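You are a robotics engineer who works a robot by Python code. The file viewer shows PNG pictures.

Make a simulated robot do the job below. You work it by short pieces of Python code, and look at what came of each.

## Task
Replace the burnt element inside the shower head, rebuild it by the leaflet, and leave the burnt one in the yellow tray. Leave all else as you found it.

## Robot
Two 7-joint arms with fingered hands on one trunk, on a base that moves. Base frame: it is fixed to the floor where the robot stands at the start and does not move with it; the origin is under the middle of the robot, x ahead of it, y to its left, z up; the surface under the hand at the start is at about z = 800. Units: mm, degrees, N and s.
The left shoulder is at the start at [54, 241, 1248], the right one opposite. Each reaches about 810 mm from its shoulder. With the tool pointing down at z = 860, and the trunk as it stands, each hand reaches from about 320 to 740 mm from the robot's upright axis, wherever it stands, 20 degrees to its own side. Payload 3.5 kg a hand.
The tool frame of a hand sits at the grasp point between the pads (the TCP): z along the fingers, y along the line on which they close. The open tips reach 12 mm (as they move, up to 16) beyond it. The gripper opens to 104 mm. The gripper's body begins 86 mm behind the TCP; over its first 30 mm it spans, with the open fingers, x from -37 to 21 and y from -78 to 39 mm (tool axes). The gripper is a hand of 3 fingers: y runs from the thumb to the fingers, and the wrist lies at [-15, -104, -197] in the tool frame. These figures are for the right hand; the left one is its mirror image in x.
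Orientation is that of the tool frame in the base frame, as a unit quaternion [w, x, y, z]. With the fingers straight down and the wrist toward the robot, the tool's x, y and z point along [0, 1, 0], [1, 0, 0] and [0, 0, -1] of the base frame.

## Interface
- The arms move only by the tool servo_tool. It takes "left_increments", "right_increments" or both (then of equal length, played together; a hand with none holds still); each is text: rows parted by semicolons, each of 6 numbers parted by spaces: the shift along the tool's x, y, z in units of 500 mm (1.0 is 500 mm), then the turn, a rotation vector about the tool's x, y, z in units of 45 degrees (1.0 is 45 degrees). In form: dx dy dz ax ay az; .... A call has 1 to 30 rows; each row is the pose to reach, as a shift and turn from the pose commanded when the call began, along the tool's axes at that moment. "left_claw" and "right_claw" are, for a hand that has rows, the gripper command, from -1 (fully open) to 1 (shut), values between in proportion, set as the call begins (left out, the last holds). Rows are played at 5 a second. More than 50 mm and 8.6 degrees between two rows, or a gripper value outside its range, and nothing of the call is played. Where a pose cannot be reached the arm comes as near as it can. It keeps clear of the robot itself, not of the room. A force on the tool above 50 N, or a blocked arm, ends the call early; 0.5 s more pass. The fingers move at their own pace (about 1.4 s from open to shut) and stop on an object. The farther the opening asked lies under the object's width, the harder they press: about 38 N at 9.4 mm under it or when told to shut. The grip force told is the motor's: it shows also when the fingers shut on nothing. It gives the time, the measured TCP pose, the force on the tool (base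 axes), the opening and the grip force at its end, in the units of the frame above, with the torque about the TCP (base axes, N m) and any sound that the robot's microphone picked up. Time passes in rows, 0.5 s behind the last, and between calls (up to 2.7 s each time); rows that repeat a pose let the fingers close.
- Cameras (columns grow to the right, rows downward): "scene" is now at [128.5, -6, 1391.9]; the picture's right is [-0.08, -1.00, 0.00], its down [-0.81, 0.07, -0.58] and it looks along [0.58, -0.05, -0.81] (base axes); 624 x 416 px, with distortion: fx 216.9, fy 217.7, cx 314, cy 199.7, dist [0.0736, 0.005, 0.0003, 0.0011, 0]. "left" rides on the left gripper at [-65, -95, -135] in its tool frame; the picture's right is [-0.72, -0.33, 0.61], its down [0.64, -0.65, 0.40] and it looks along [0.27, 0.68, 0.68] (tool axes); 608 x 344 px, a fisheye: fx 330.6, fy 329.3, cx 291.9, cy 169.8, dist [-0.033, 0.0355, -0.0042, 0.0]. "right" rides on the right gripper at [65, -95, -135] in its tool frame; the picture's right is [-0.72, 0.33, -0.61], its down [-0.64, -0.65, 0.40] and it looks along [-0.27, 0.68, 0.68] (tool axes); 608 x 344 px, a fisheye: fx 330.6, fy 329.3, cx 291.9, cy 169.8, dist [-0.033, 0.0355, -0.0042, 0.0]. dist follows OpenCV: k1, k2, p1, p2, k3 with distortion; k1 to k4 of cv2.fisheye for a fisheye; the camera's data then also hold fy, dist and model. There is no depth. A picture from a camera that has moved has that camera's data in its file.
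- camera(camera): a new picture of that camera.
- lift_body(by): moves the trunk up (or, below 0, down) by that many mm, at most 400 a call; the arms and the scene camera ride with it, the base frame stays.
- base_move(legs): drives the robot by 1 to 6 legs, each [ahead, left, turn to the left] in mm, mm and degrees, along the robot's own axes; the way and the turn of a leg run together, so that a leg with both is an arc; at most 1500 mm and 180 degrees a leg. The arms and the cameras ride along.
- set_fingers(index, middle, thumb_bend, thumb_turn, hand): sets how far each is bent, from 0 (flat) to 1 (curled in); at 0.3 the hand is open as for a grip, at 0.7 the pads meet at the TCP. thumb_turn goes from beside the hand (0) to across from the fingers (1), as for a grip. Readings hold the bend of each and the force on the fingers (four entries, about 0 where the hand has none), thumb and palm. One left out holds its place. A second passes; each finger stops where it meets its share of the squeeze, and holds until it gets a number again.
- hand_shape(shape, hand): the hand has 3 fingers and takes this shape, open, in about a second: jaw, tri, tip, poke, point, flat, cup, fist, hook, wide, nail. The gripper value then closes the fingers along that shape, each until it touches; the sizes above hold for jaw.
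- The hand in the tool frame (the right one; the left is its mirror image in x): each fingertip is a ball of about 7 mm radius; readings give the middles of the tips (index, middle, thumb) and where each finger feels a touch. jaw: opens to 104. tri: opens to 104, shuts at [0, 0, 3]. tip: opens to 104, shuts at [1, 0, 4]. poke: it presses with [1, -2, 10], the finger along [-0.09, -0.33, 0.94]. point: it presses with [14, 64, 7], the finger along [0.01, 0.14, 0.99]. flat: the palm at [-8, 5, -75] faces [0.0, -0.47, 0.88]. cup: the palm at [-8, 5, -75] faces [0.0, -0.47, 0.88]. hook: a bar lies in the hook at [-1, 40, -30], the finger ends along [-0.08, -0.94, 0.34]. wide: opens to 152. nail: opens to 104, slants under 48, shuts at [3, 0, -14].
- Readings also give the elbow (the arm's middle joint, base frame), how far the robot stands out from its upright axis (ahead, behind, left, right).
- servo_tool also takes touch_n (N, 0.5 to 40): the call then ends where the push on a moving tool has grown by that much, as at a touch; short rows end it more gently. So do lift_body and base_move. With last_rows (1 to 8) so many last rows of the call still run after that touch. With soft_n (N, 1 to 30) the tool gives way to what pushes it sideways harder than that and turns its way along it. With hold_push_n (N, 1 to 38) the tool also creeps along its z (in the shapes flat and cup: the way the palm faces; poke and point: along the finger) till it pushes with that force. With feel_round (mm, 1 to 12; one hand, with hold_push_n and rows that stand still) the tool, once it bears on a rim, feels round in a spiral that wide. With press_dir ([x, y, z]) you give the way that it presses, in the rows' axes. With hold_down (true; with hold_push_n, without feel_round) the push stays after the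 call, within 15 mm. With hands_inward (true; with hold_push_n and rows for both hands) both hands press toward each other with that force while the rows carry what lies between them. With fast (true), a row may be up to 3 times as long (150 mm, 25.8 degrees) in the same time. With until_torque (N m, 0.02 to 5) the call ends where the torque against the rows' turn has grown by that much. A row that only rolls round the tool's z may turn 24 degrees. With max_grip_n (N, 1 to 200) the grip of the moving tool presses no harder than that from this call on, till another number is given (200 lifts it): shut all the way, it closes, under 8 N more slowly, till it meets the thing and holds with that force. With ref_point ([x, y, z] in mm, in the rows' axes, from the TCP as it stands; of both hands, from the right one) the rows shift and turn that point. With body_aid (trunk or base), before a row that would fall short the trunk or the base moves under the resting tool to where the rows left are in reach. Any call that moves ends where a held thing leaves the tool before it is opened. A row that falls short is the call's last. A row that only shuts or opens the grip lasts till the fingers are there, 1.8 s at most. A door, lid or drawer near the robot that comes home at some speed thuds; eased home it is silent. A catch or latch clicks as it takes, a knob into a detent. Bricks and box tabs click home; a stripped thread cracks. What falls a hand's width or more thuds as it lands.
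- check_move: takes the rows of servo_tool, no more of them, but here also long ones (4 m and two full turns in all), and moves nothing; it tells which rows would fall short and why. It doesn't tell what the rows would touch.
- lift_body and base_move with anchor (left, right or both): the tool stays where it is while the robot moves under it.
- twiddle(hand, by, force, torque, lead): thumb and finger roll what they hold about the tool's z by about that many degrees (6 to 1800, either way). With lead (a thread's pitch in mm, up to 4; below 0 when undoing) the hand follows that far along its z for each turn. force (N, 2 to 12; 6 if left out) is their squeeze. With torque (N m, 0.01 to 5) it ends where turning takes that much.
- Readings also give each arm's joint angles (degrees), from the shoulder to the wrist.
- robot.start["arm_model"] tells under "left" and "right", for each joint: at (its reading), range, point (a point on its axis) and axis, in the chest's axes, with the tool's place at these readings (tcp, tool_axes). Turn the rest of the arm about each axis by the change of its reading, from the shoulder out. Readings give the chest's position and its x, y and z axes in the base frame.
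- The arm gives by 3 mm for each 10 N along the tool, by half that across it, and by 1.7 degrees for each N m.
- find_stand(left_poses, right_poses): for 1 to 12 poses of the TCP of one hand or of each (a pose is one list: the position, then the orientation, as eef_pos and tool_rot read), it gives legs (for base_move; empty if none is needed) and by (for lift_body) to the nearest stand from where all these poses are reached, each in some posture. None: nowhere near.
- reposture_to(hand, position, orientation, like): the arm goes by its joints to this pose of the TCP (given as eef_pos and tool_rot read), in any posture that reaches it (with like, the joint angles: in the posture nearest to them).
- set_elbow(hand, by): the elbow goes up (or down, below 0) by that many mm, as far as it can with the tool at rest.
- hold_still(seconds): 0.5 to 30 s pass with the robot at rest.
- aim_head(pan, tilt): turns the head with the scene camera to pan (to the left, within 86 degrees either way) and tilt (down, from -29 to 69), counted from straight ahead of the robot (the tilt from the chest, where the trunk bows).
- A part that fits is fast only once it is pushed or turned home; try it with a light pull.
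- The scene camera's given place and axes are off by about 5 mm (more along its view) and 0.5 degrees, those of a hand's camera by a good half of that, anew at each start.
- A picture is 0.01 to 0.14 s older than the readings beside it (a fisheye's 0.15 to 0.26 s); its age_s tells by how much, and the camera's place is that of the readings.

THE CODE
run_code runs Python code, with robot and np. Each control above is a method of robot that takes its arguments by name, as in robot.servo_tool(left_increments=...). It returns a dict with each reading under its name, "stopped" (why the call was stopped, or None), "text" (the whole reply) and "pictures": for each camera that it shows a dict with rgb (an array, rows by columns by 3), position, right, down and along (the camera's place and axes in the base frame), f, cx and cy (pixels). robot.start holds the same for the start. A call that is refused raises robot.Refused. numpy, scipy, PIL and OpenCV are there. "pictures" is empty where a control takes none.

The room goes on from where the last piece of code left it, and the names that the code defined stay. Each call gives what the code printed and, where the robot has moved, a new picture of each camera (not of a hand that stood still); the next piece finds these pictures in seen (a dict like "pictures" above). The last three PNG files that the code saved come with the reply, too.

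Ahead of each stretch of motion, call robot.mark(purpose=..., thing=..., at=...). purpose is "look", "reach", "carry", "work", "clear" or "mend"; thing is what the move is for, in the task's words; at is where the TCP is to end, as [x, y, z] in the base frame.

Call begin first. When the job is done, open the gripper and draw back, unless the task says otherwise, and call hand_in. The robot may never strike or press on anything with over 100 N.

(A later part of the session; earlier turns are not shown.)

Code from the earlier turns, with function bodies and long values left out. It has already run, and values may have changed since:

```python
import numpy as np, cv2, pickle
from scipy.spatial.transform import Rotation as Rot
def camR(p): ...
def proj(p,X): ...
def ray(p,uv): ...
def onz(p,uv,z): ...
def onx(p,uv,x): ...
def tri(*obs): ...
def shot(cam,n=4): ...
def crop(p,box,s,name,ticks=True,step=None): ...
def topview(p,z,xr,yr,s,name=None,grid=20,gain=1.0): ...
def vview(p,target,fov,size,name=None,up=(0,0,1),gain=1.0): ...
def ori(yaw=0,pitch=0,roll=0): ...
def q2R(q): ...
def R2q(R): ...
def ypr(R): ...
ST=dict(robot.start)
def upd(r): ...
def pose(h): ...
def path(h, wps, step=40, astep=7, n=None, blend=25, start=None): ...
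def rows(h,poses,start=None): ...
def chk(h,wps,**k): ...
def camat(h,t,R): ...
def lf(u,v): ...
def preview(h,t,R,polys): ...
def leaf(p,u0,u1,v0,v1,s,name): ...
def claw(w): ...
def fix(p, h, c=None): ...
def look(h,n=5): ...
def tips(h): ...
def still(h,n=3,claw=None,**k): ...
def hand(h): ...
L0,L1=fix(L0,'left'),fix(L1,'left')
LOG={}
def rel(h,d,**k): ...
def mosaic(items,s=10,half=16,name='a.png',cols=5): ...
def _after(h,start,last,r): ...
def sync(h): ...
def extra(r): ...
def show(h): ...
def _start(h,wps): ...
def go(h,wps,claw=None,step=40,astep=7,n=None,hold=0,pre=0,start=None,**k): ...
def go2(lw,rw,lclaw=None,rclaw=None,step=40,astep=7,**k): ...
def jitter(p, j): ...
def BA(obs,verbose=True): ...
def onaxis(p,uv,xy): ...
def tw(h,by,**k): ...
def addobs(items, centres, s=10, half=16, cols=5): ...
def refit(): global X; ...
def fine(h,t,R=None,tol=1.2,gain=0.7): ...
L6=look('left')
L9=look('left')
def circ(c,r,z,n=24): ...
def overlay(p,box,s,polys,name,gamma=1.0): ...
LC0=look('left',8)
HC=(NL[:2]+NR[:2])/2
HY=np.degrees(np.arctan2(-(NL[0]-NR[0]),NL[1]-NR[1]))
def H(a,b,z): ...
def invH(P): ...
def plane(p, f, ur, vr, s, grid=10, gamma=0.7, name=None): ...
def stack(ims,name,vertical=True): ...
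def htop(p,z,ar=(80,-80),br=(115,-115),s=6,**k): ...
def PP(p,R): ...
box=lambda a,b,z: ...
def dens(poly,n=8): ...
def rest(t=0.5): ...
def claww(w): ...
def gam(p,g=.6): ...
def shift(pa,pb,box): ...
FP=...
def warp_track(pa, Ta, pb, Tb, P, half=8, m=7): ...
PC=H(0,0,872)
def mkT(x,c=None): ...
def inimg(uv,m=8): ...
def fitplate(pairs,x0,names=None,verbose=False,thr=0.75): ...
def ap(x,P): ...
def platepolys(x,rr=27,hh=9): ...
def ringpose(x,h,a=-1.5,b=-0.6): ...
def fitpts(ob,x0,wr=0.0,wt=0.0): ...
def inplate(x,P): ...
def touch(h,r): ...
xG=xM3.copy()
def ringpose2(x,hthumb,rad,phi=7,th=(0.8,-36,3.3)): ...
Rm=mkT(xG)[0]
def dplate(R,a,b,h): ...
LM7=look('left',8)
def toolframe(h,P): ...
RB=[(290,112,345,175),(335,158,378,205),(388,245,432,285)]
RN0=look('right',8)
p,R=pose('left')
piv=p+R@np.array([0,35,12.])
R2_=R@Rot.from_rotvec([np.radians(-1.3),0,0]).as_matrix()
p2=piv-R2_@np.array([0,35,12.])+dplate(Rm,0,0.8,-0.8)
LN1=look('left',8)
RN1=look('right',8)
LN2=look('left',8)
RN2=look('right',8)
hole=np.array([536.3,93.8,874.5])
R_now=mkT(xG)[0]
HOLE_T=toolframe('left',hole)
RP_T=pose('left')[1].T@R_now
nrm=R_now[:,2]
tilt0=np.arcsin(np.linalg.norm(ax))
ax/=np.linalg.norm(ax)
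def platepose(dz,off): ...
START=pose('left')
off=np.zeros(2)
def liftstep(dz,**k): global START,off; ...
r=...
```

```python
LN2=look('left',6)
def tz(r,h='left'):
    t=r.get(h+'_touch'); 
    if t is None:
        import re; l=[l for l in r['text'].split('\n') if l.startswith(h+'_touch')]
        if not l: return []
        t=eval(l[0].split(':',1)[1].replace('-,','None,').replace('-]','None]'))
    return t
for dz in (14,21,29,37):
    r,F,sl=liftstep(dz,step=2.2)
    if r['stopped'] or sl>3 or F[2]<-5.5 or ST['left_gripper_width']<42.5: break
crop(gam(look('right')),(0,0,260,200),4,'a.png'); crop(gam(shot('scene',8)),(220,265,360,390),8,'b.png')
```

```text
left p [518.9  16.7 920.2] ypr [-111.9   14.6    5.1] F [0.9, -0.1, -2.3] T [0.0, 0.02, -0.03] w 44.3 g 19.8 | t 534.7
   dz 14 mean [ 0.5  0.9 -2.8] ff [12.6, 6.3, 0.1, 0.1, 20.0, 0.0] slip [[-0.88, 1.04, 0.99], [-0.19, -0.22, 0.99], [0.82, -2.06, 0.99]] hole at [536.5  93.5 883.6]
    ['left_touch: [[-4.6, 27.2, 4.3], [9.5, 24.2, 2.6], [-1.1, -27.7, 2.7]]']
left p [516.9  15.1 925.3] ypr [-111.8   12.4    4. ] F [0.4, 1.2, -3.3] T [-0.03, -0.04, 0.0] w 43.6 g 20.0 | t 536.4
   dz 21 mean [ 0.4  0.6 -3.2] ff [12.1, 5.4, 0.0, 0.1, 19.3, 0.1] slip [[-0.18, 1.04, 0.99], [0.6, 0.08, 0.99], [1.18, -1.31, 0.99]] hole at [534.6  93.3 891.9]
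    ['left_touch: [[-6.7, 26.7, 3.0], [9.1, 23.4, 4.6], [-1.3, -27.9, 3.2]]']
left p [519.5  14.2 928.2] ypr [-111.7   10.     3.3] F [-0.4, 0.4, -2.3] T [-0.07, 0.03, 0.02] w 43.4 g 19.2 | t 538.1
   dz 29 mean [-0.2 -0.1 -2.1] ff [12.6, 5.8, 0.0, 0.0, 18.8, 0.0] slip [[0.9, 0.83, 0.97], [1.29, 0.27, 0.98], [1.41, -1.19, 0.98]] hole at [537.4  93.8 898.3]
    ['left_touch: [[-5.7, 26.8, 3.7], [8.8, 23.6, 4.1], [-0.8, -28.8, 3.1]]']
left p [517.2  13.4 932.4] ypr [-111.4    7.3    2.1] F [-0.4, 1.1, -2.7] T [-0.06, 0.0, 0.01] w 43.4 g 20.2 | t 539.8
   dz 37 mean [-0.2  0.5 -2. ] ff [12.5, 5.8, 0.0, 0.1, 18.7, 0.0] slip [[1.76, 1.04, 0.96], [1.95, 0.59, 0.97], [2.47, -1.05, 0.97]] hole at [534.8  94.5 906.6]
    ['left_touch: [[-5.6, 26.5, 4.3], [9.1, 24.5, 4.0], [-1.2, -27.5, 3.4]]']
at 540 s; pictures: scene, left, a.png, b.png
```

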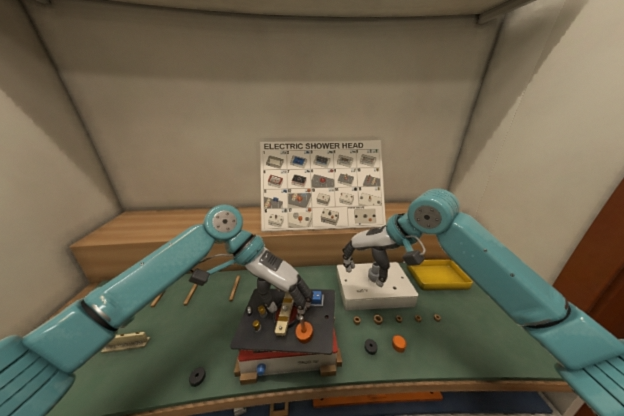

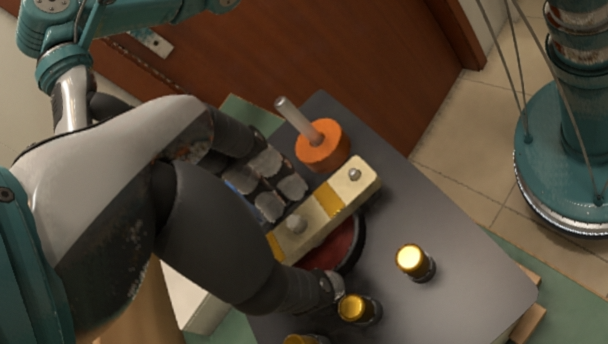

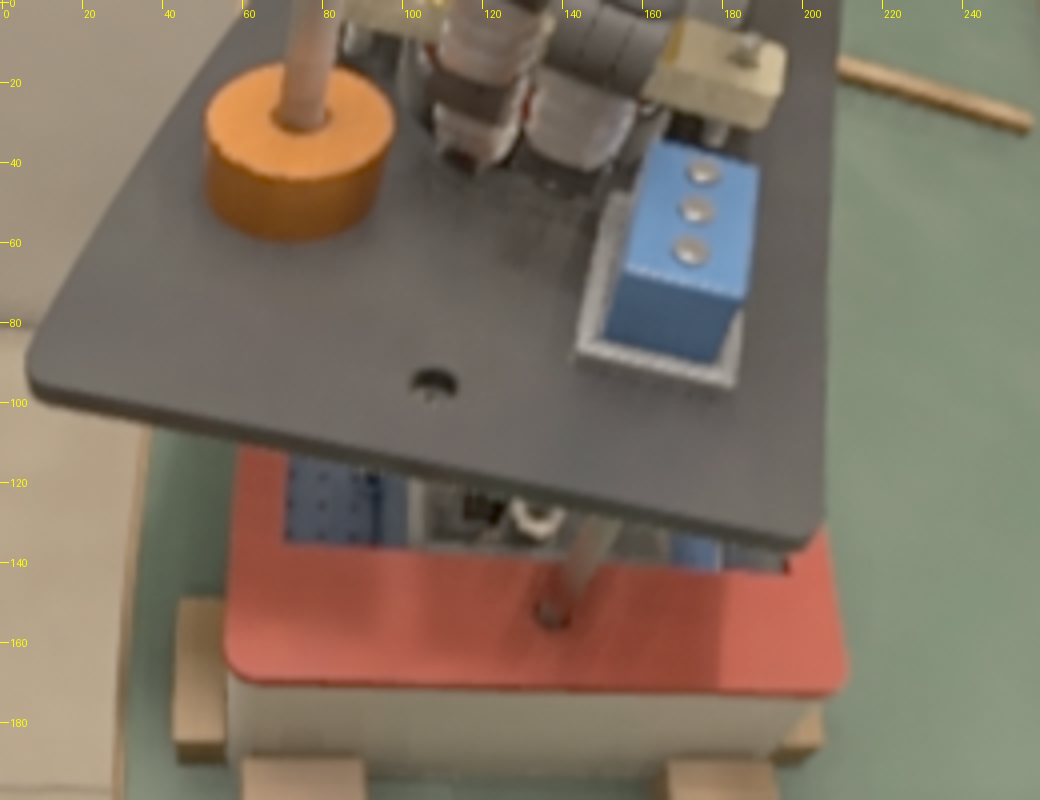

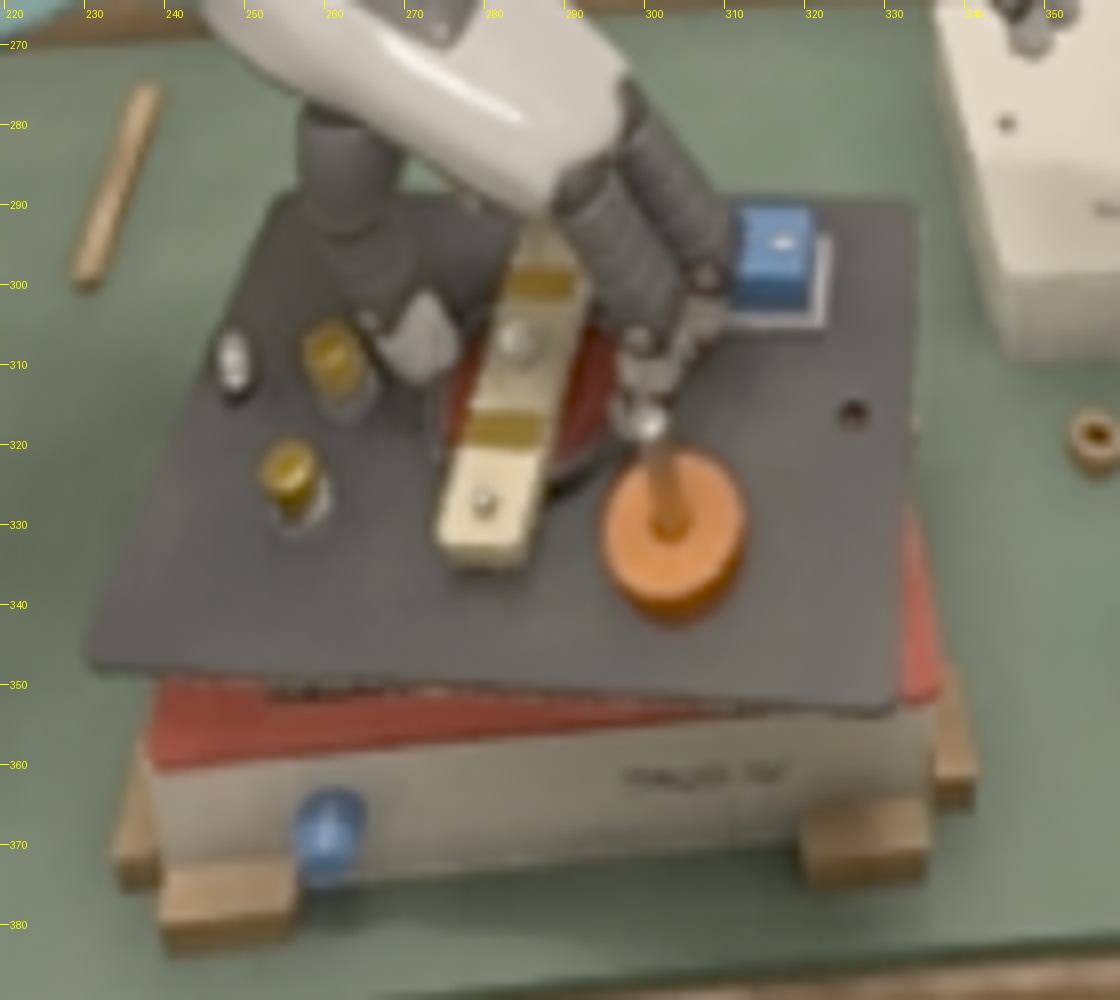

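```python
LN3=LN2; LN2=look('left',6)
for dz in (45,53,61,74):
    r,F,sl=liftstep(dz,step=2.5 if dz<70 else 4)
    if r['stopped'] or sl>4 or F[2]<-5.5 or ST['left_gripper_width']<41.5: break
LN4=look('left',8)
crop(gam(look('right')),(0,0,260,200),4,'a.png'); crop(gam(shot('scene',8)),(220,255,360,390),8,'b.png')
```

```text
left p [518.5  12.2 938.7] ypr [-111.4    4.6    1.5] F [-0.4, 0.1, -2.3] T [-0.05, -0.01, 0.0] w 43.4 g 19.5 | t 541.5
   dz 45 mean [-0.1  0.  -2.4] ff [12.9, 5.6, 0.0, 0.0, 18.5, 0.0] slip [[-1.05, -0.44, 0.98], [-0.93, -0.58, 0.99], [-1.1, -0.1, 0.99]] hole at [536.4  94.4 916.9]
    ['left_touch: [[-6.8, 27.0, 3.6], [9.0, 24.2, 4.1], [-0.8, -27.3, 3.1]]']
left p [518.1  11.  942. ] ypr [-111.2    2.     0.7] F [0.3, 0.1, -1.7] T [-0.04, 0.0, -0.03] w 43.4 g 20.1 | t 543.2
   dz 53 mean [ 0.1  0.  -2.2] ff [12.6, 5.7, 0.0, 0.0, 18.4, 0.0] slip [[-0.09, -0.15, 0.99], [-0.22, -0.2, 0.99], [-0.17, 0.15, 0.98]] hole at [535.9  94.2 924.3]
    ['left_touch: [[-7.4, 27.5, 3.8], [9.4, 24.4, 3.2], [-1.5, -27.9, 3.2]]']
left p [518.4  10.6 948.7] ypr [-111.2    1.6    0.5] F [0.2, 1.2, -3.1] T [0.01, -0.02, -0.01] w 43.3 g 20.2 | t 544.9
   dz 61 mean [-0.1 -0.2 -2.8] ff [13.2, 6.6, 0.1, 0.0, 20.0, 0.1] slip [[-1.27, -0.86, 0.98], [-1.7, -1.14, 0.99], [-1.36, -1.51, 0.96]] hole at [536.2  93.9 931.5]
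    ['left_touch: [[-6.9, 27.2, 3.7], [10.8, 24.0, 4.5], [-0.6, -26.3, 2.6]]']
left p [518.   11.2 960.5] ypr [-111.2    1.6    0.5] F [0.0, -0.7, -3.1] T [-0.04, 0.02, 0.02] w 43.3 g 19.4 | t 546.8
   dz 74 mean [-0.2 -0.2 -2.6] ff [13.3, 6.6, 0.1, 0.0, 20.2, 0.1] slip [[-1.23, -0.95, 0.95], [-1.67, -1.14, 0.99], [-1.36, -1.51, 0.96]] hole at [535.8  94.5 943.3]
    ['left_touch: [[-7.6, 27.3, 3.4], [10.5, 24.3, 3.8], [-0.6, -27.5, 3.2]]']
at 547 s; pictures: scene, left, a.png, b.png
```

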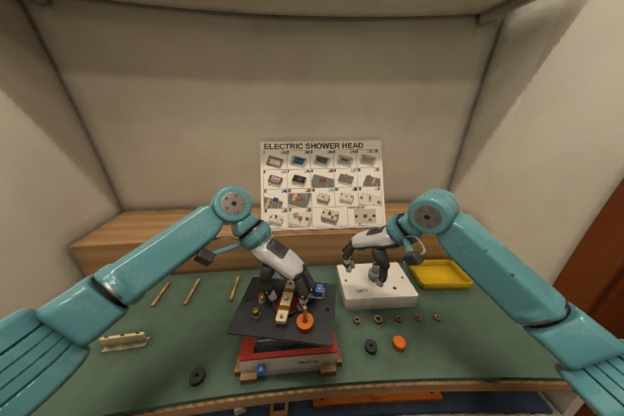

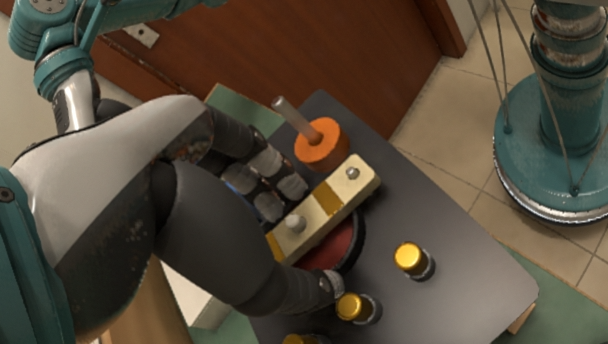

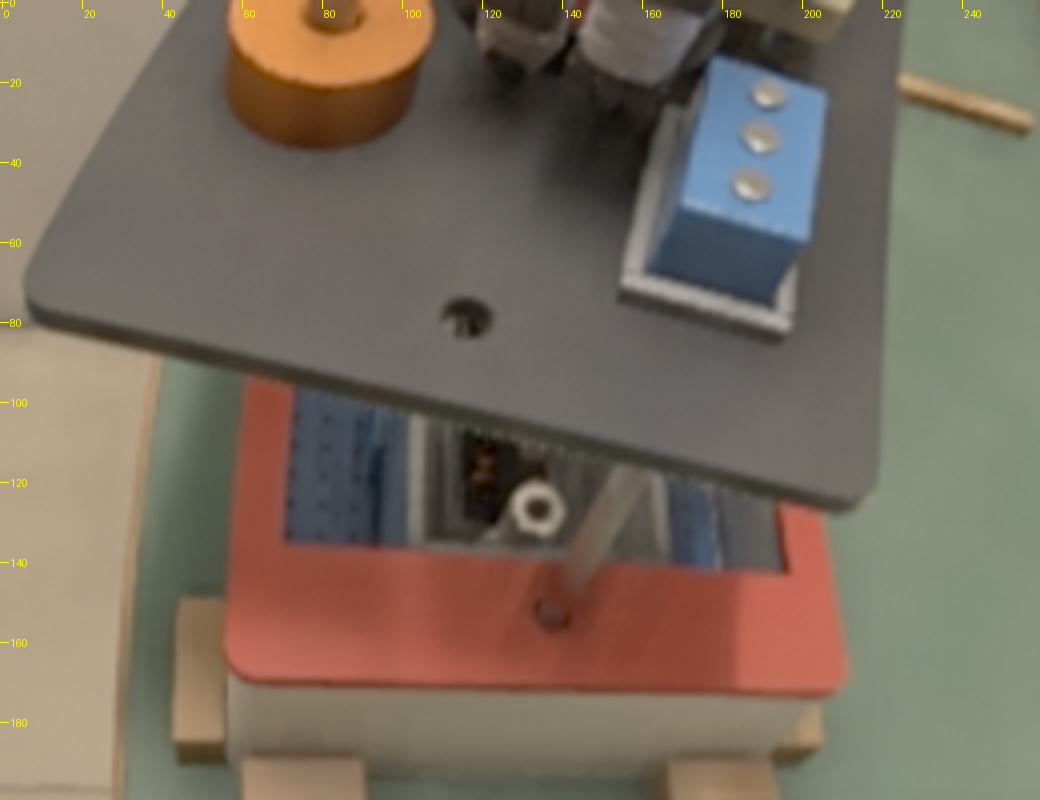

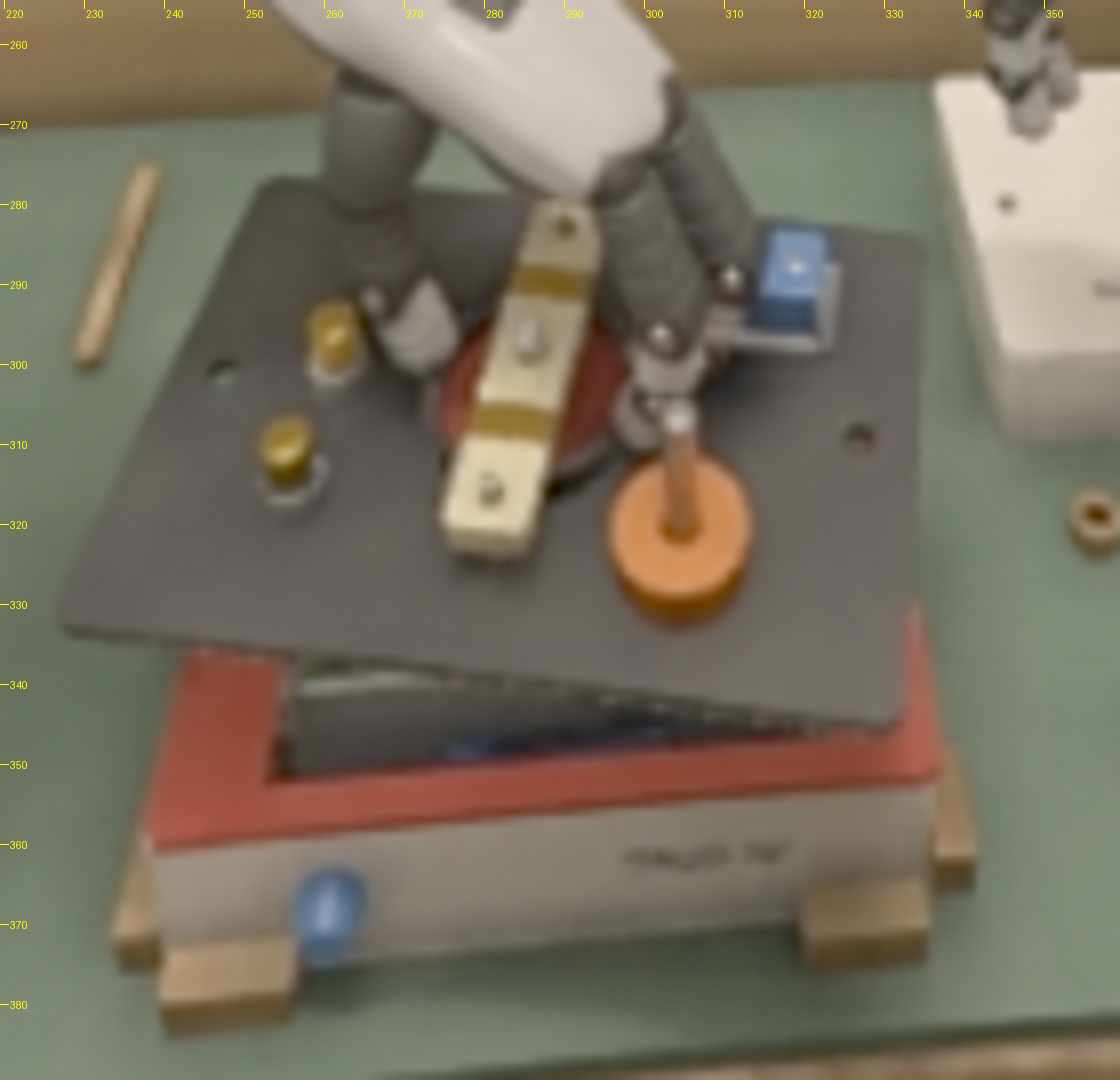

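```python
RN4=look('right',8); SN4=shot('scene',8)
x0=np.array([-17,0,73,0,0,-12.])
print({n:proj(LN4,ap(x0,FP[n])) for n in ('sh','st','b1','b2','p1')})
crop(gam(LN4,.55),(250,80,560,344),5,'a.png')
topview(SN4,811,(430,800),(90,480),3,'b.png',20,gain=1.2)
L9f=fix(L9,'left'); L1f=fix(L1,'left'); L6f=fix(L6,'left')
stack([topview(fix(LC0,'left'),811,(430,680),(90,300),3.4,None,20,gain=1.4),topview(L1f,811,(430,680),(260,480),3.4,None,20,gain=1.4)],'c.png',False)
```

```text
{'sh': array([267.8, 104.4]), 'st': array([286.3, 220.9]), 'b1': array([394.8, 252.4]), 'b2': array([338.5, 301.7]), 'p1': array([343.4, 172.3])}
at 547 s; pictures: a.png, b.png, c.png
```

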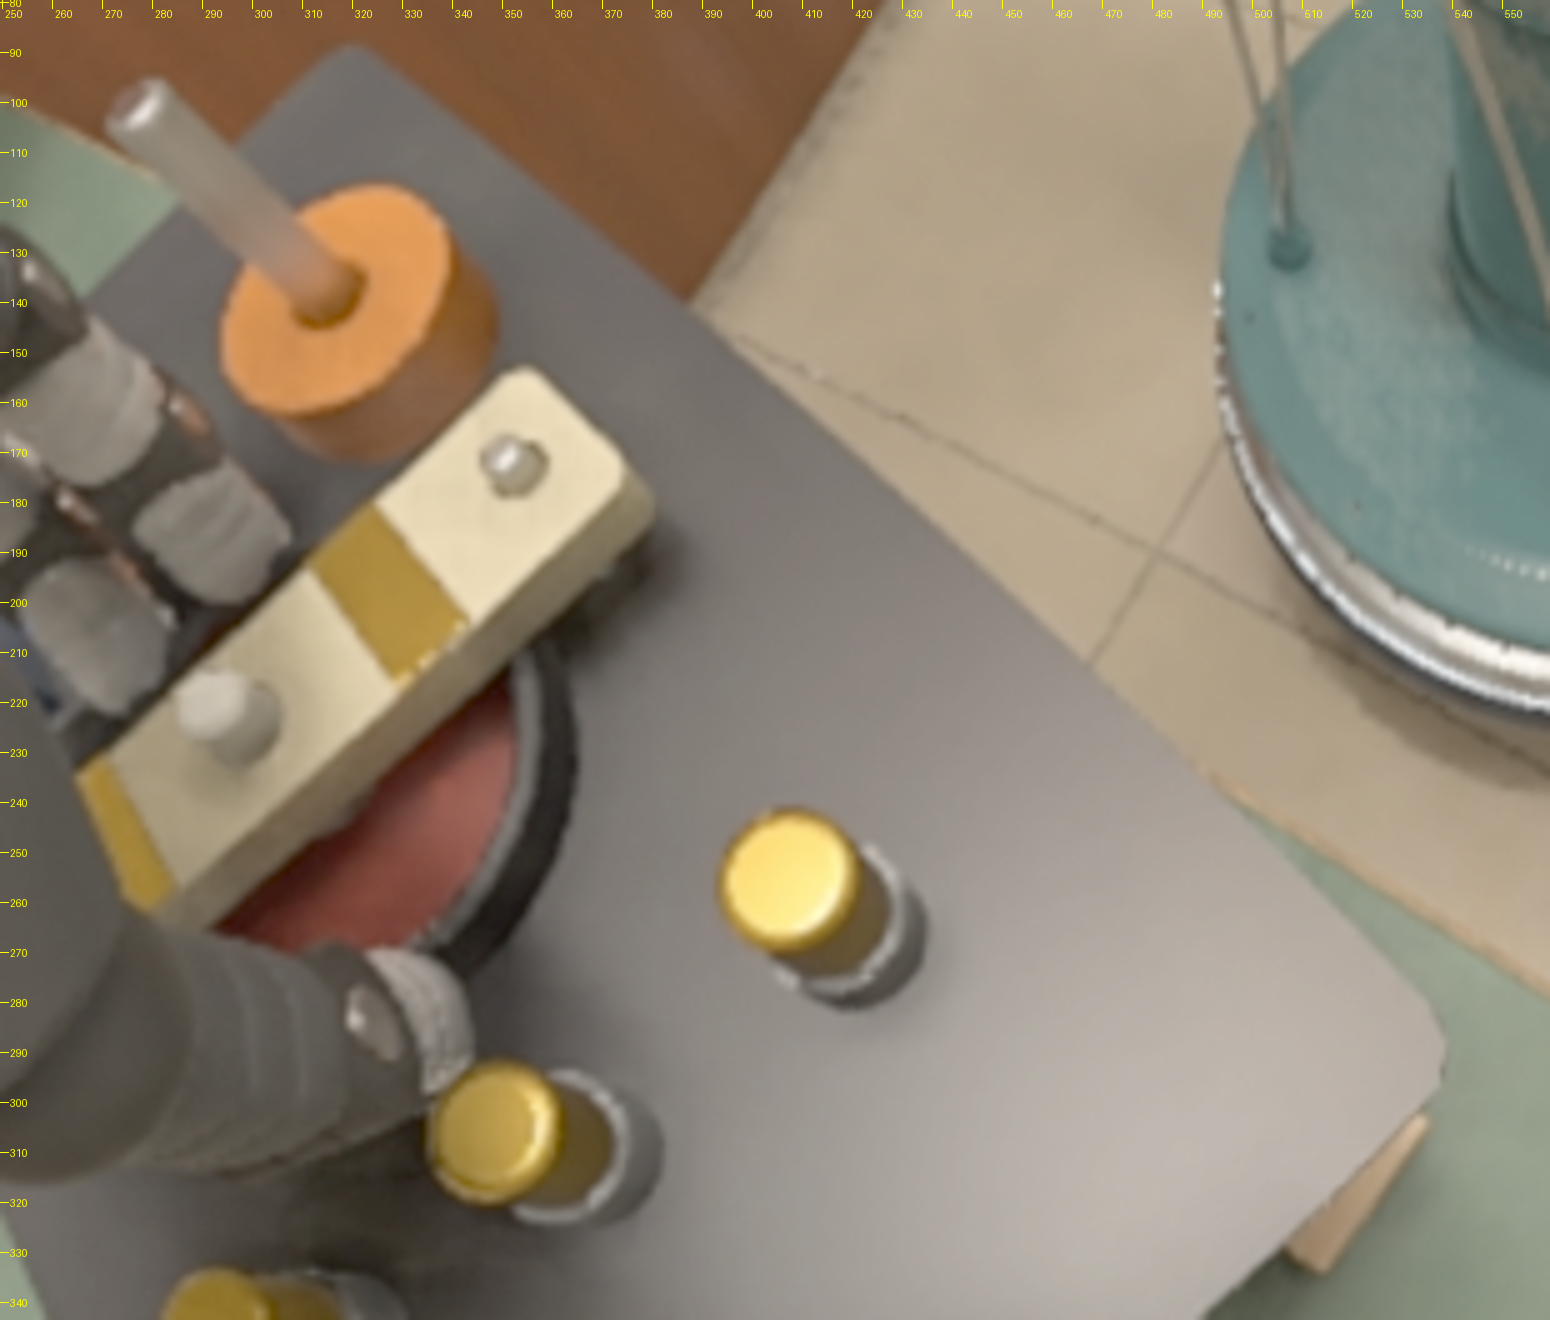

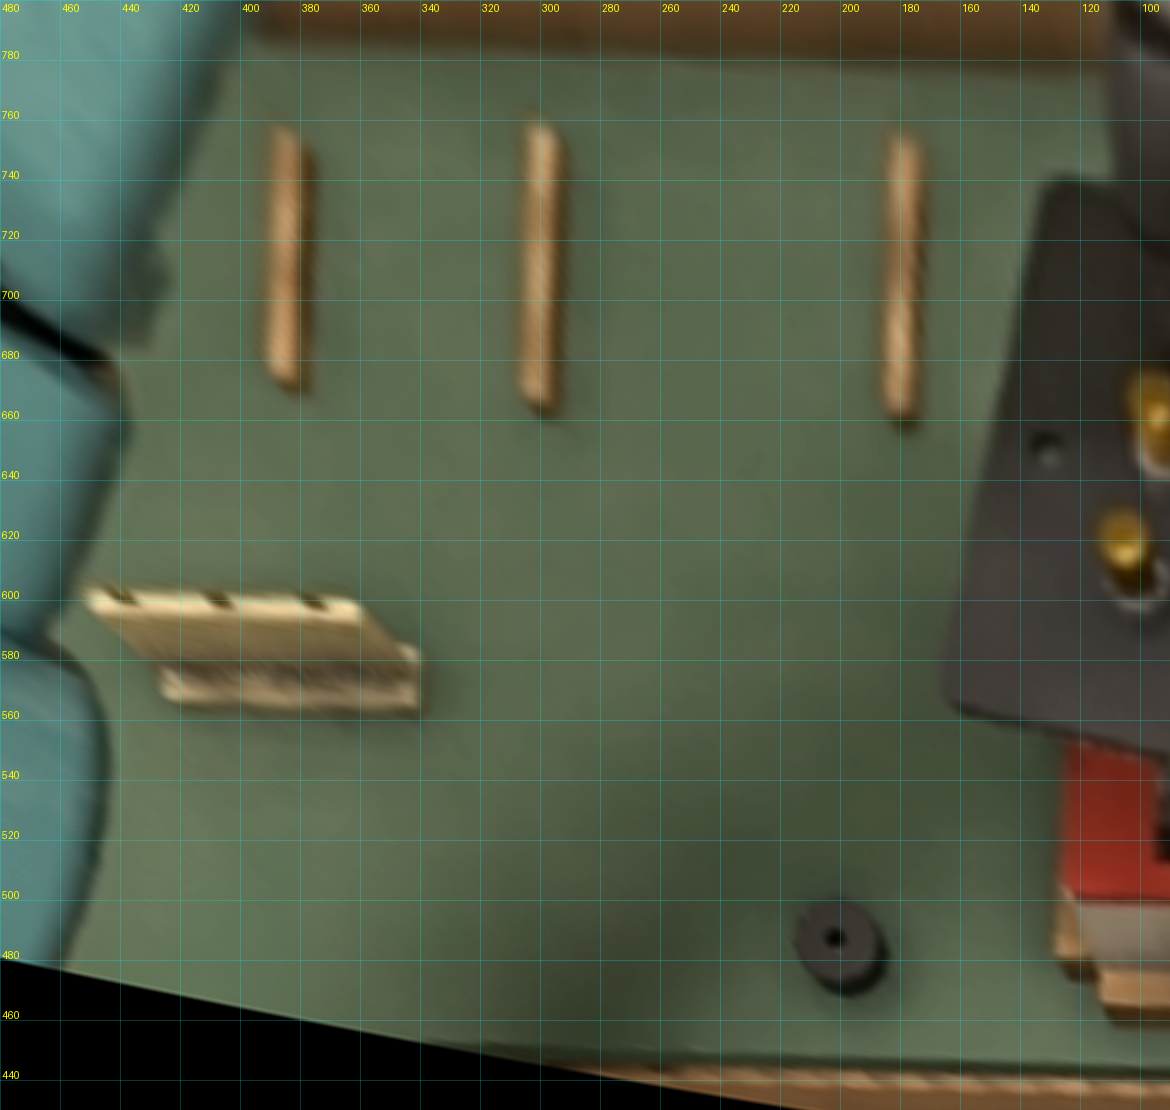

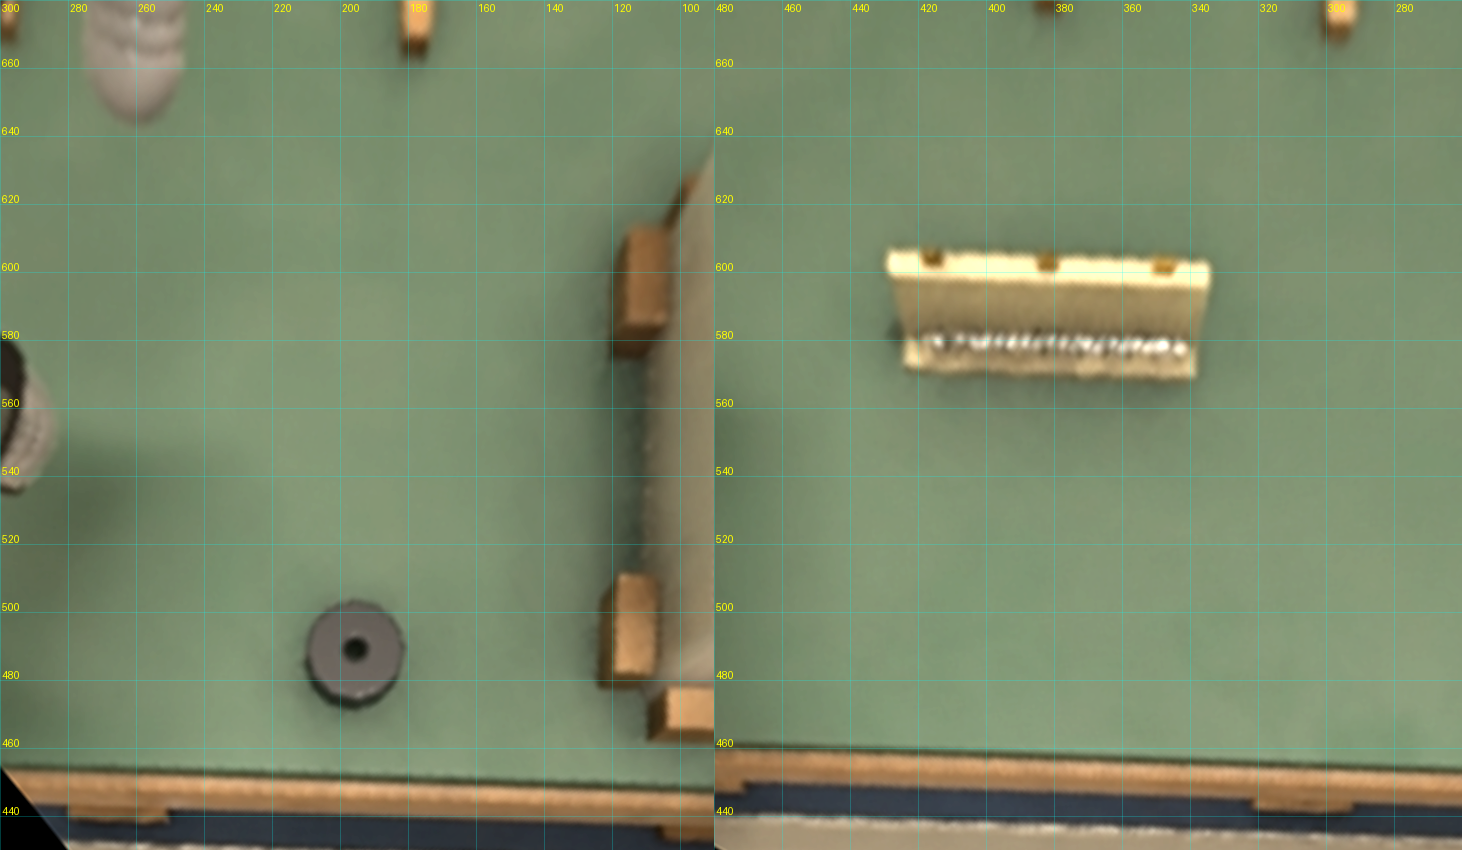

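```python
xC=fitpts([(LN4,n,uv) for n,uv in dict(sh=(276.5,100.5),st=(291.5,220),b1=(407,255)).items()]+[(RN4,n,uv) for n,uv in dict(hR=(116.3,78.3),s1=(191.5,23),s2=(189.5,34),s3=(187.3,46)).items()],x0,wr=0.3)
print(proj(SN4,ap(xC,FP['hL'])),proj(SN4,ap(xC,FP['hR'])),'seen (247,300.5),(326.8,309)')
def inhand(h,x):
    p,R=pose(h); T=mkT(x); return R.T@T[0],R.T@(T[1]-p)
def handfor(IH,x):
    T=mkT(x); R=T[0]@IH[0].T; return T[1]-R@IH[1],R
def partat(h,IH):
    p,R=pose(h); Rp=R@IH[0]; t=p+R@IH[1]
    return np.concatenate([Rp@PC+t-PC,np.degrees(Rot.from_matrix(Rp).as_rotvec())])
IH=inhand('left',xC); print(partat('left',IH))
dst=np.array([577-HC[0],229.5-HC[1],0,0,0,0.])
def pl(dx,dy,dz,yaw=0): return handfor(IH,np.array([dx,dy,dz,0,0,yaw]))
wps=[pl(0,60,80,-8),pl(dst[0]-4,dst[1]-25,80,-1),pl(dst[0],dst[1],62),pl(dst[0],dst[1],-20)]
print([ (w[0],ypr(w[1])) for w in wps][-1]); chk('left',wps+[pl(dst[0],dst[1],-58)])
robot.mark(purpose='carry',thing='divider plate with its parts',at=[float(v) for v in pl(dst[0],dst[1],-57)[0]])
r=go('left',wps,step=20,astep=4,hold=2,start=pose('left')); hand('left'); touch('left',r)
LN5=look('left',8); SN5=shot('scene',8); RN5=look('right',8)
print([shift(LN4,LN5,b) for b in RB],partat('left',IH)-dst)
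topview(SN5,852,(430,700),(60,480),3.4,'b.png',20,gain=1.2)
crop(gam(RN5),(30,0,330,200),4.5,'a.png')
```

```text
shift [-18.1, 1.38, 72.53] rot [-2.49, -2.78, -12.44] res [0.9, 1.0, 1.7, 0.5, 0.3, 0.4, 0.3]
[248.9 300.5] [328.2 308.6] seen (247,300.5),(326.8,309)
[-18.1   1.4  72.5  -2.5  -2.8 -12.4]
(array([580.6, 230.4, 867.8]), array([-98.7,  -0. ,  -2.8]))
left every row is in reach
left fingertips at the last pose, as now bent (base frame): [[569.0, 201.0, 828.0], [587.0, 201.0, 827.0], [586.0, 262.0, 829.0]]
left p [580.6 230.6 870.2] ypr [-99.   -0.3  -3.1] F [-0.3, 0.0, -1.9] T [-0.01, -0.03, 0.0] w 43.6 g 19.5 | t 550.9
   tips [[-5.8, 30.8, 4.4], [11.1, 28.7, 4.5], [-0.1, -32.4, 2.8]] ff [11.7, 7.3, 0.0, 0.0, 19.4, 0.0]
    ['left_touch: [[-4.4, 27.5, 6.6], [8.6, 23.9, 4.8], [-1.1, -26.9, 2.8]]']
[[2.54, 2.74, 0.92], [2.93, 1.55, 0.97], [2.76, -2.29, 0.96]] [ -0.1   0.3 -17.6   0.3   0.3  -0.2]
at 551 s; pictures: scene, left, b.png, a.png
```

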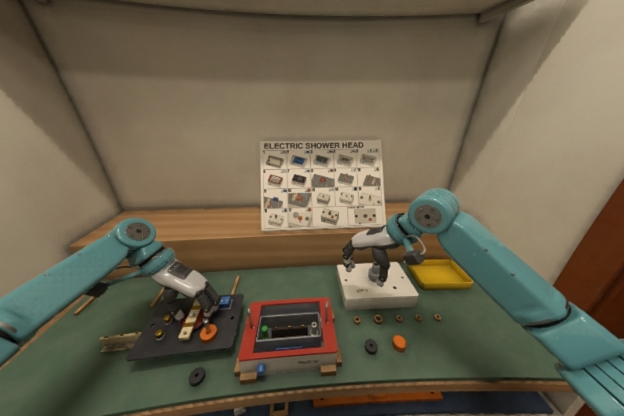

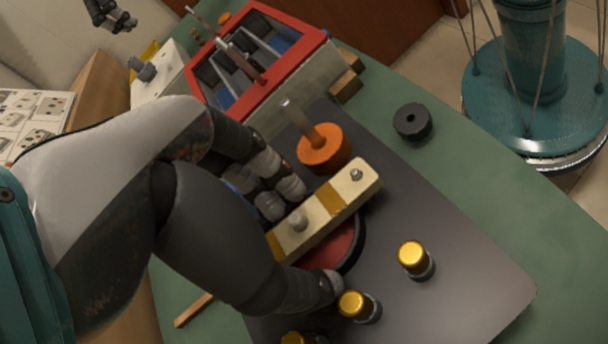

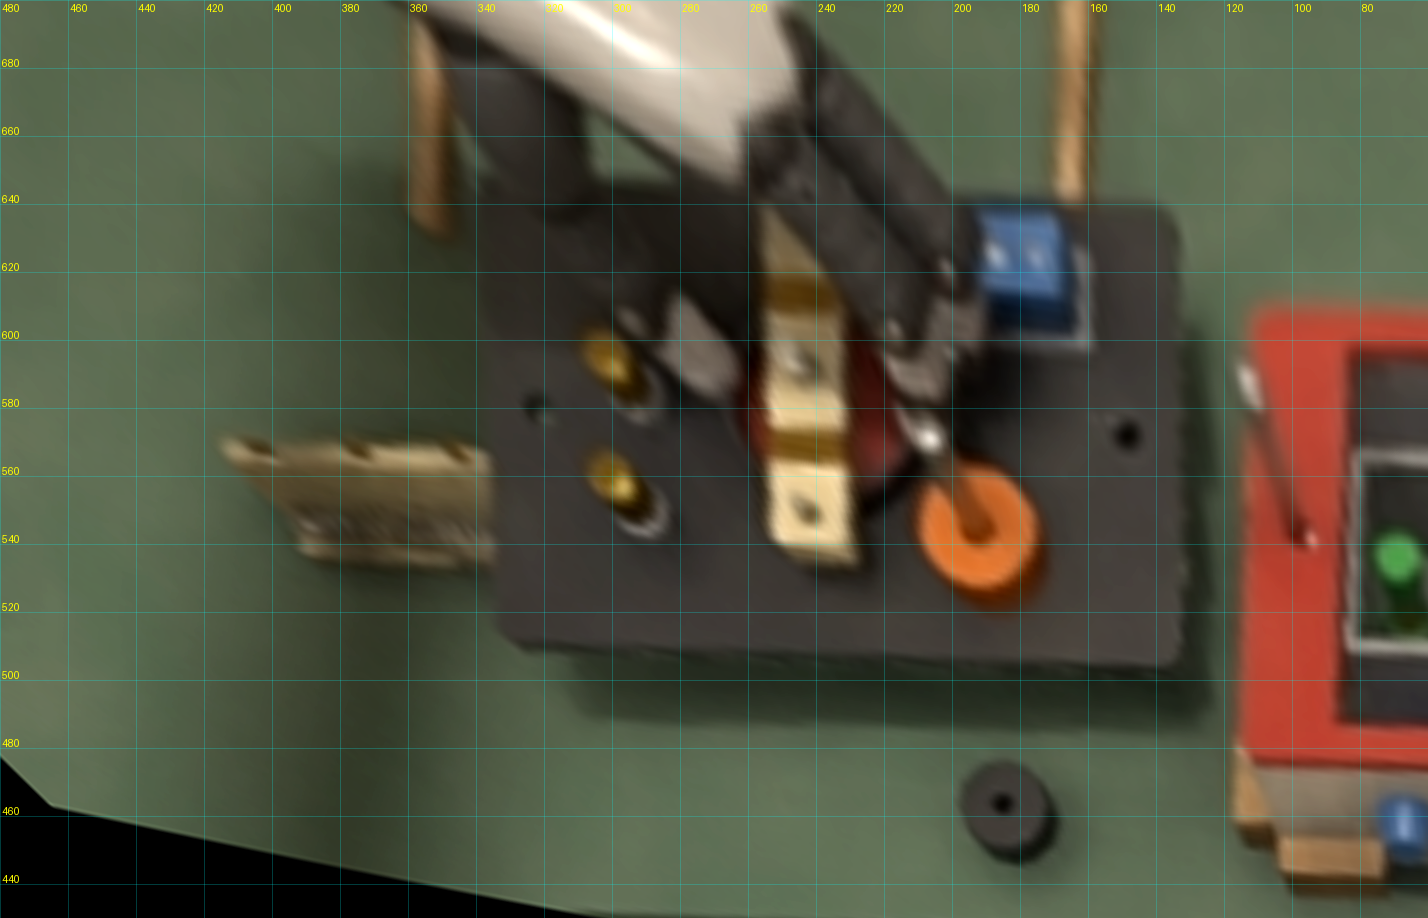

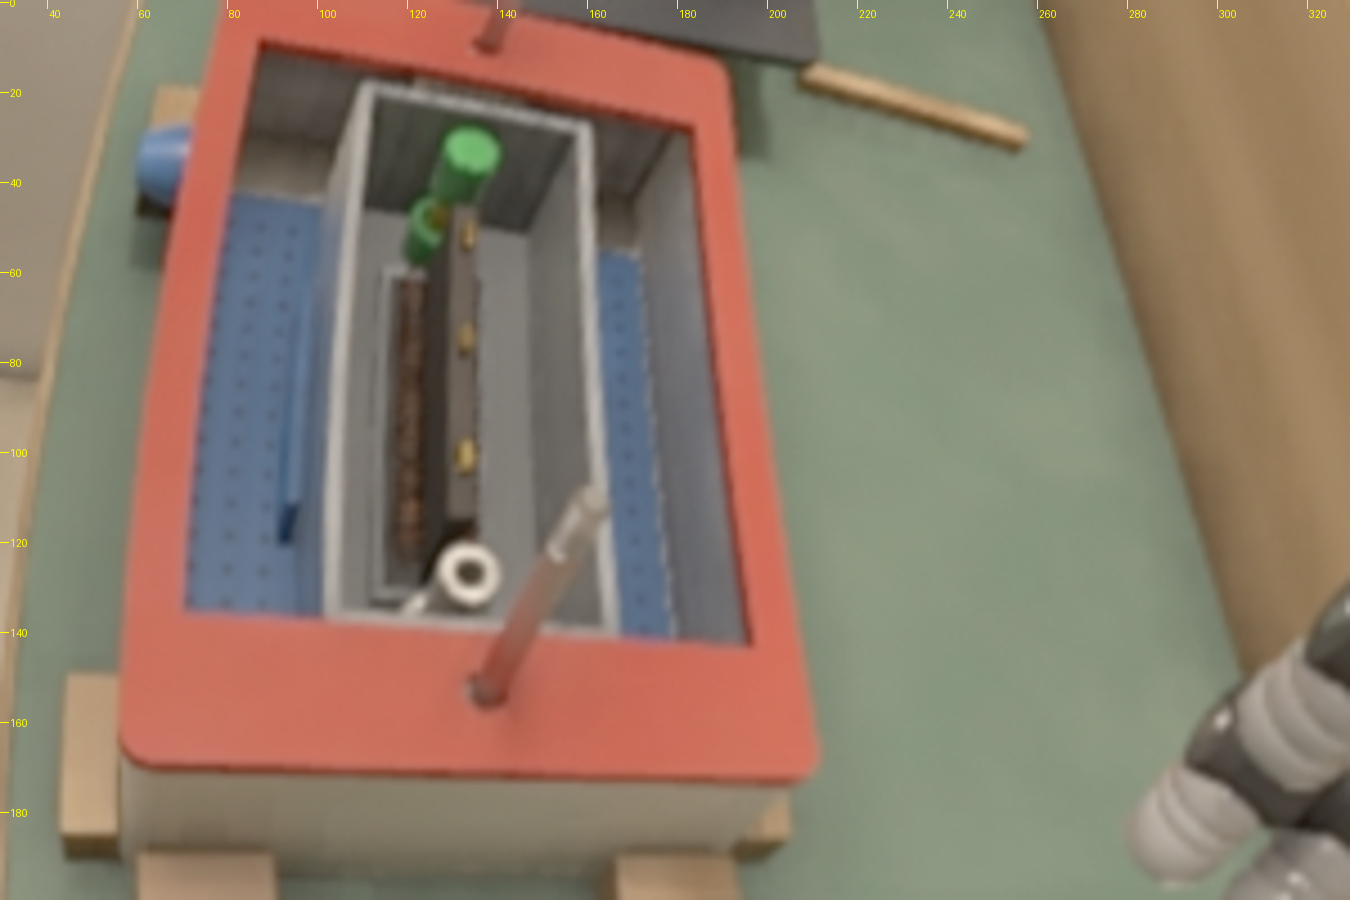

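```python
p,R=pose('left')
r=go('left',[(p+[0,-1.5,-26],R)],step=9); hand('left'); touch('left',r)
r=rel('left',(0,0,-22),step=3,touch_n=4,hold=1); hand('left'); touch('left',r)
LN6=look('left',8); SN6=shot('scene',8)
print([shift(LN4,LN6,b) for b in RB],partat('left',IH)-dst)
topview(SN6,815,(430,700),(60,480),3.4,'b.png',20,gain=1.2)
```

```text
left p [581.8 227.4 844.2] ypr [-99.   -0.3  -3.1] F [0.1, -0.3, -3.3] T [0.0, 0.02, -0.01] w 42.9 g 20.2 | t 552.1
   tips [[-5.8, 30.8, 4.4], [11.1, 28.7, 4.5], [-0.1, -32.4, 2.8]] ff [11.4, 8.0, 0.0, 0.0, 19.7, 0.0]
    ['left_touch: [[-4.4, 27.8, 5.2], [9.0, 23.8, 4.5], [-0.3, -26.8, 3.3]]']
left p [580.9 229.  829.7] ypr [-99.   -0.2  -3.1] F [0.3, 0.0, -1.5] T [-0.03, 0.04, -0.03] w 43.7 g 19.9 | t 554.1
   >> stopped in row 8 (left hand): the force on the tool changed by as much as was asked; the commanded pose now lies on the row's line, as far along as the tool got
   tips [[-5.8, 30.0, 3.7], [11.0, 28.1, 3.9], [0.4, -33.1, 2.7]] ff [14.1, 7.5, 0.1, 0.0, 19.5, 0.1]
    ['left_touch: [[-4.7, 25.8, 3.8], [8.8, 23.8, 3.7], [0.6, -28.6, 3.8]]']
[[-0.05, 1.01, 0.95], [0.88, 1.88, 0.99], [1.76, 2.88, 0.98]] [  0.2  -1.4 -58.1   0.2   0.3  -0.2]
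at 554 s; pictures: scene, left, b.png
```

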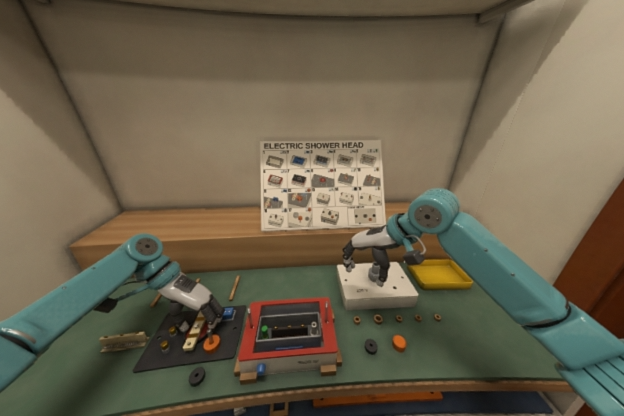

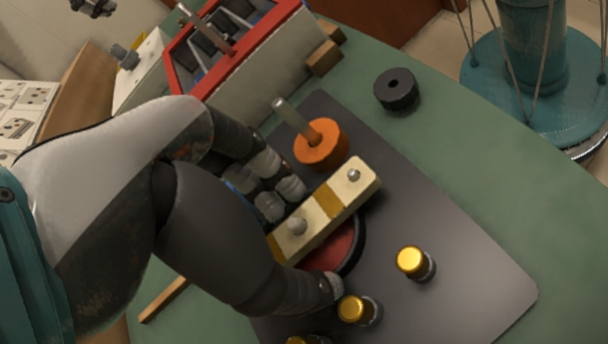

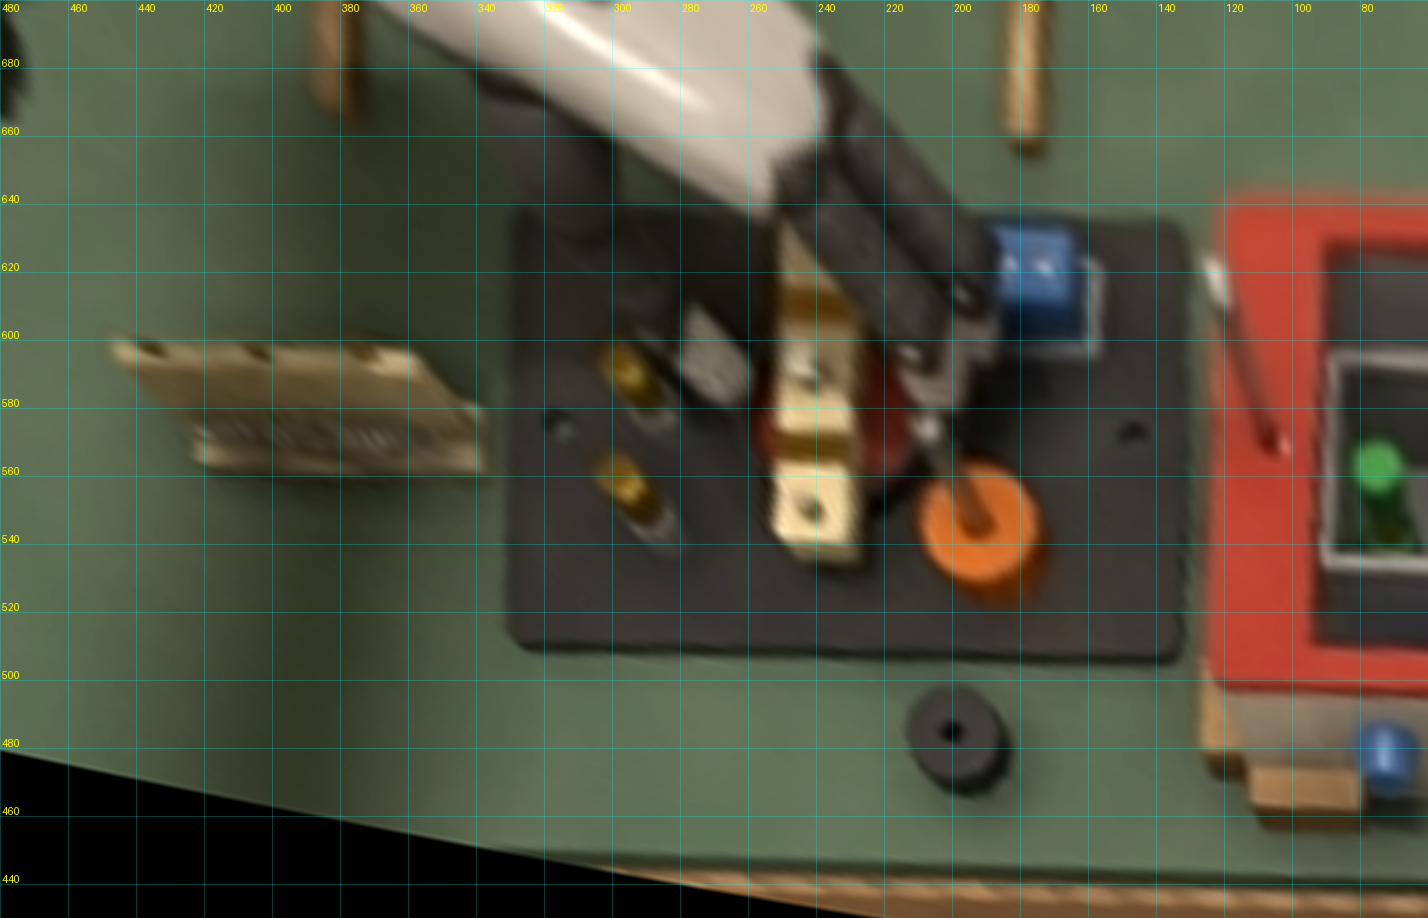

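```python
r=rel('left',(0,0,-1.5),step=1,hold=1); LOG['plate_put']=pose('left'); LN7=look('left',8)
robot.mark(purpose='clear',thing='divider plate with its parts',at=[581,229,880])
r=still('left',1,claw=claw(54)); hand('left'); touch('left',r); LOG['plate_open']=pose('left')
LN8=look('left',8)
r=rel('left',(0,0,32),step=8,hold=1); hand('left'); LN9=look('left',8); LOG['plate_up']=pose('left')
robot.mark(purpose='reach',thing='burnt element',at=[533,9,850])
p,R=pose('left')
r=go2([(p+[0,15,60],R),((575,330,935),ori(-40,0)),((572,385,915),ori(HY,0))],[((545,-110,965),ori(25,0)),((535,-40,955),ori(HY,0))],lclaw=claw(30),rclaw=claw(30))
r=rest()
LE0=look('left',8); RE1=look('right',8); SE1=shot('scene',8)
crop(gam(RE1,.55),(60,60,340,344),4.5,'a.png'); crop(gam(LE0,.6),(260,140,520,344),5,'b.png')
```

```text
left p [580.9 229.  829.3] ypr [-98.7  -0.2  -3. ] F [-0.1, 0.0, 2.1] T [-0.07, 0.02, 0.04] w 43.7 g 20.0 | t 554.9
left p [580.9 229.1 829.7] ypr [-98.8  -0.3  -3.1] F [-0.4, -1.1, 0.1] T [0.0, -0.03, -0.03] w 55.5 g 0.2 | t 556.7
   tips [[-6.2, 33.7, 4.2], [11.0, 34.3, 4.4], [0.3, -36.9, 2.9]] ff [0.0, 0.0, 0.0, 0.0, 0.0, 0.0]
    []
left p [580.1 228.5 861. ] ypr [-98.8  -0.3  -3.1] F [0.1, -0.1, -1.2] T [-0.01, -0.03, 0.01] w 54.2 g 0.1 | t 558.3
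   tips [[-6.2, 33.7, 4.2], [11.0, 34.3, 4.4], [0.4, -35.1, 3.0]] ff [0.0, 0.1, 0.1, 0.1, 0.0, 0.0]
left p [571.1 385.7 914.8] ypr [-2.4  0.1 -0.2] F [0.1, -0.9, -0.1] T [0.04, -0.02, -0.02] w 31.6 g 0.2 | t 562.2
right p [534.1 -39.5 955.5] ypr [-2.4  0.1  0.1] F [0.2, -0.8, -1.0] T [-0.01, 0.03, 0.02] w 29.7 g 0.0 | t 562.2
at 563 s; pictures: scene, right, left, a.png, b.png
```

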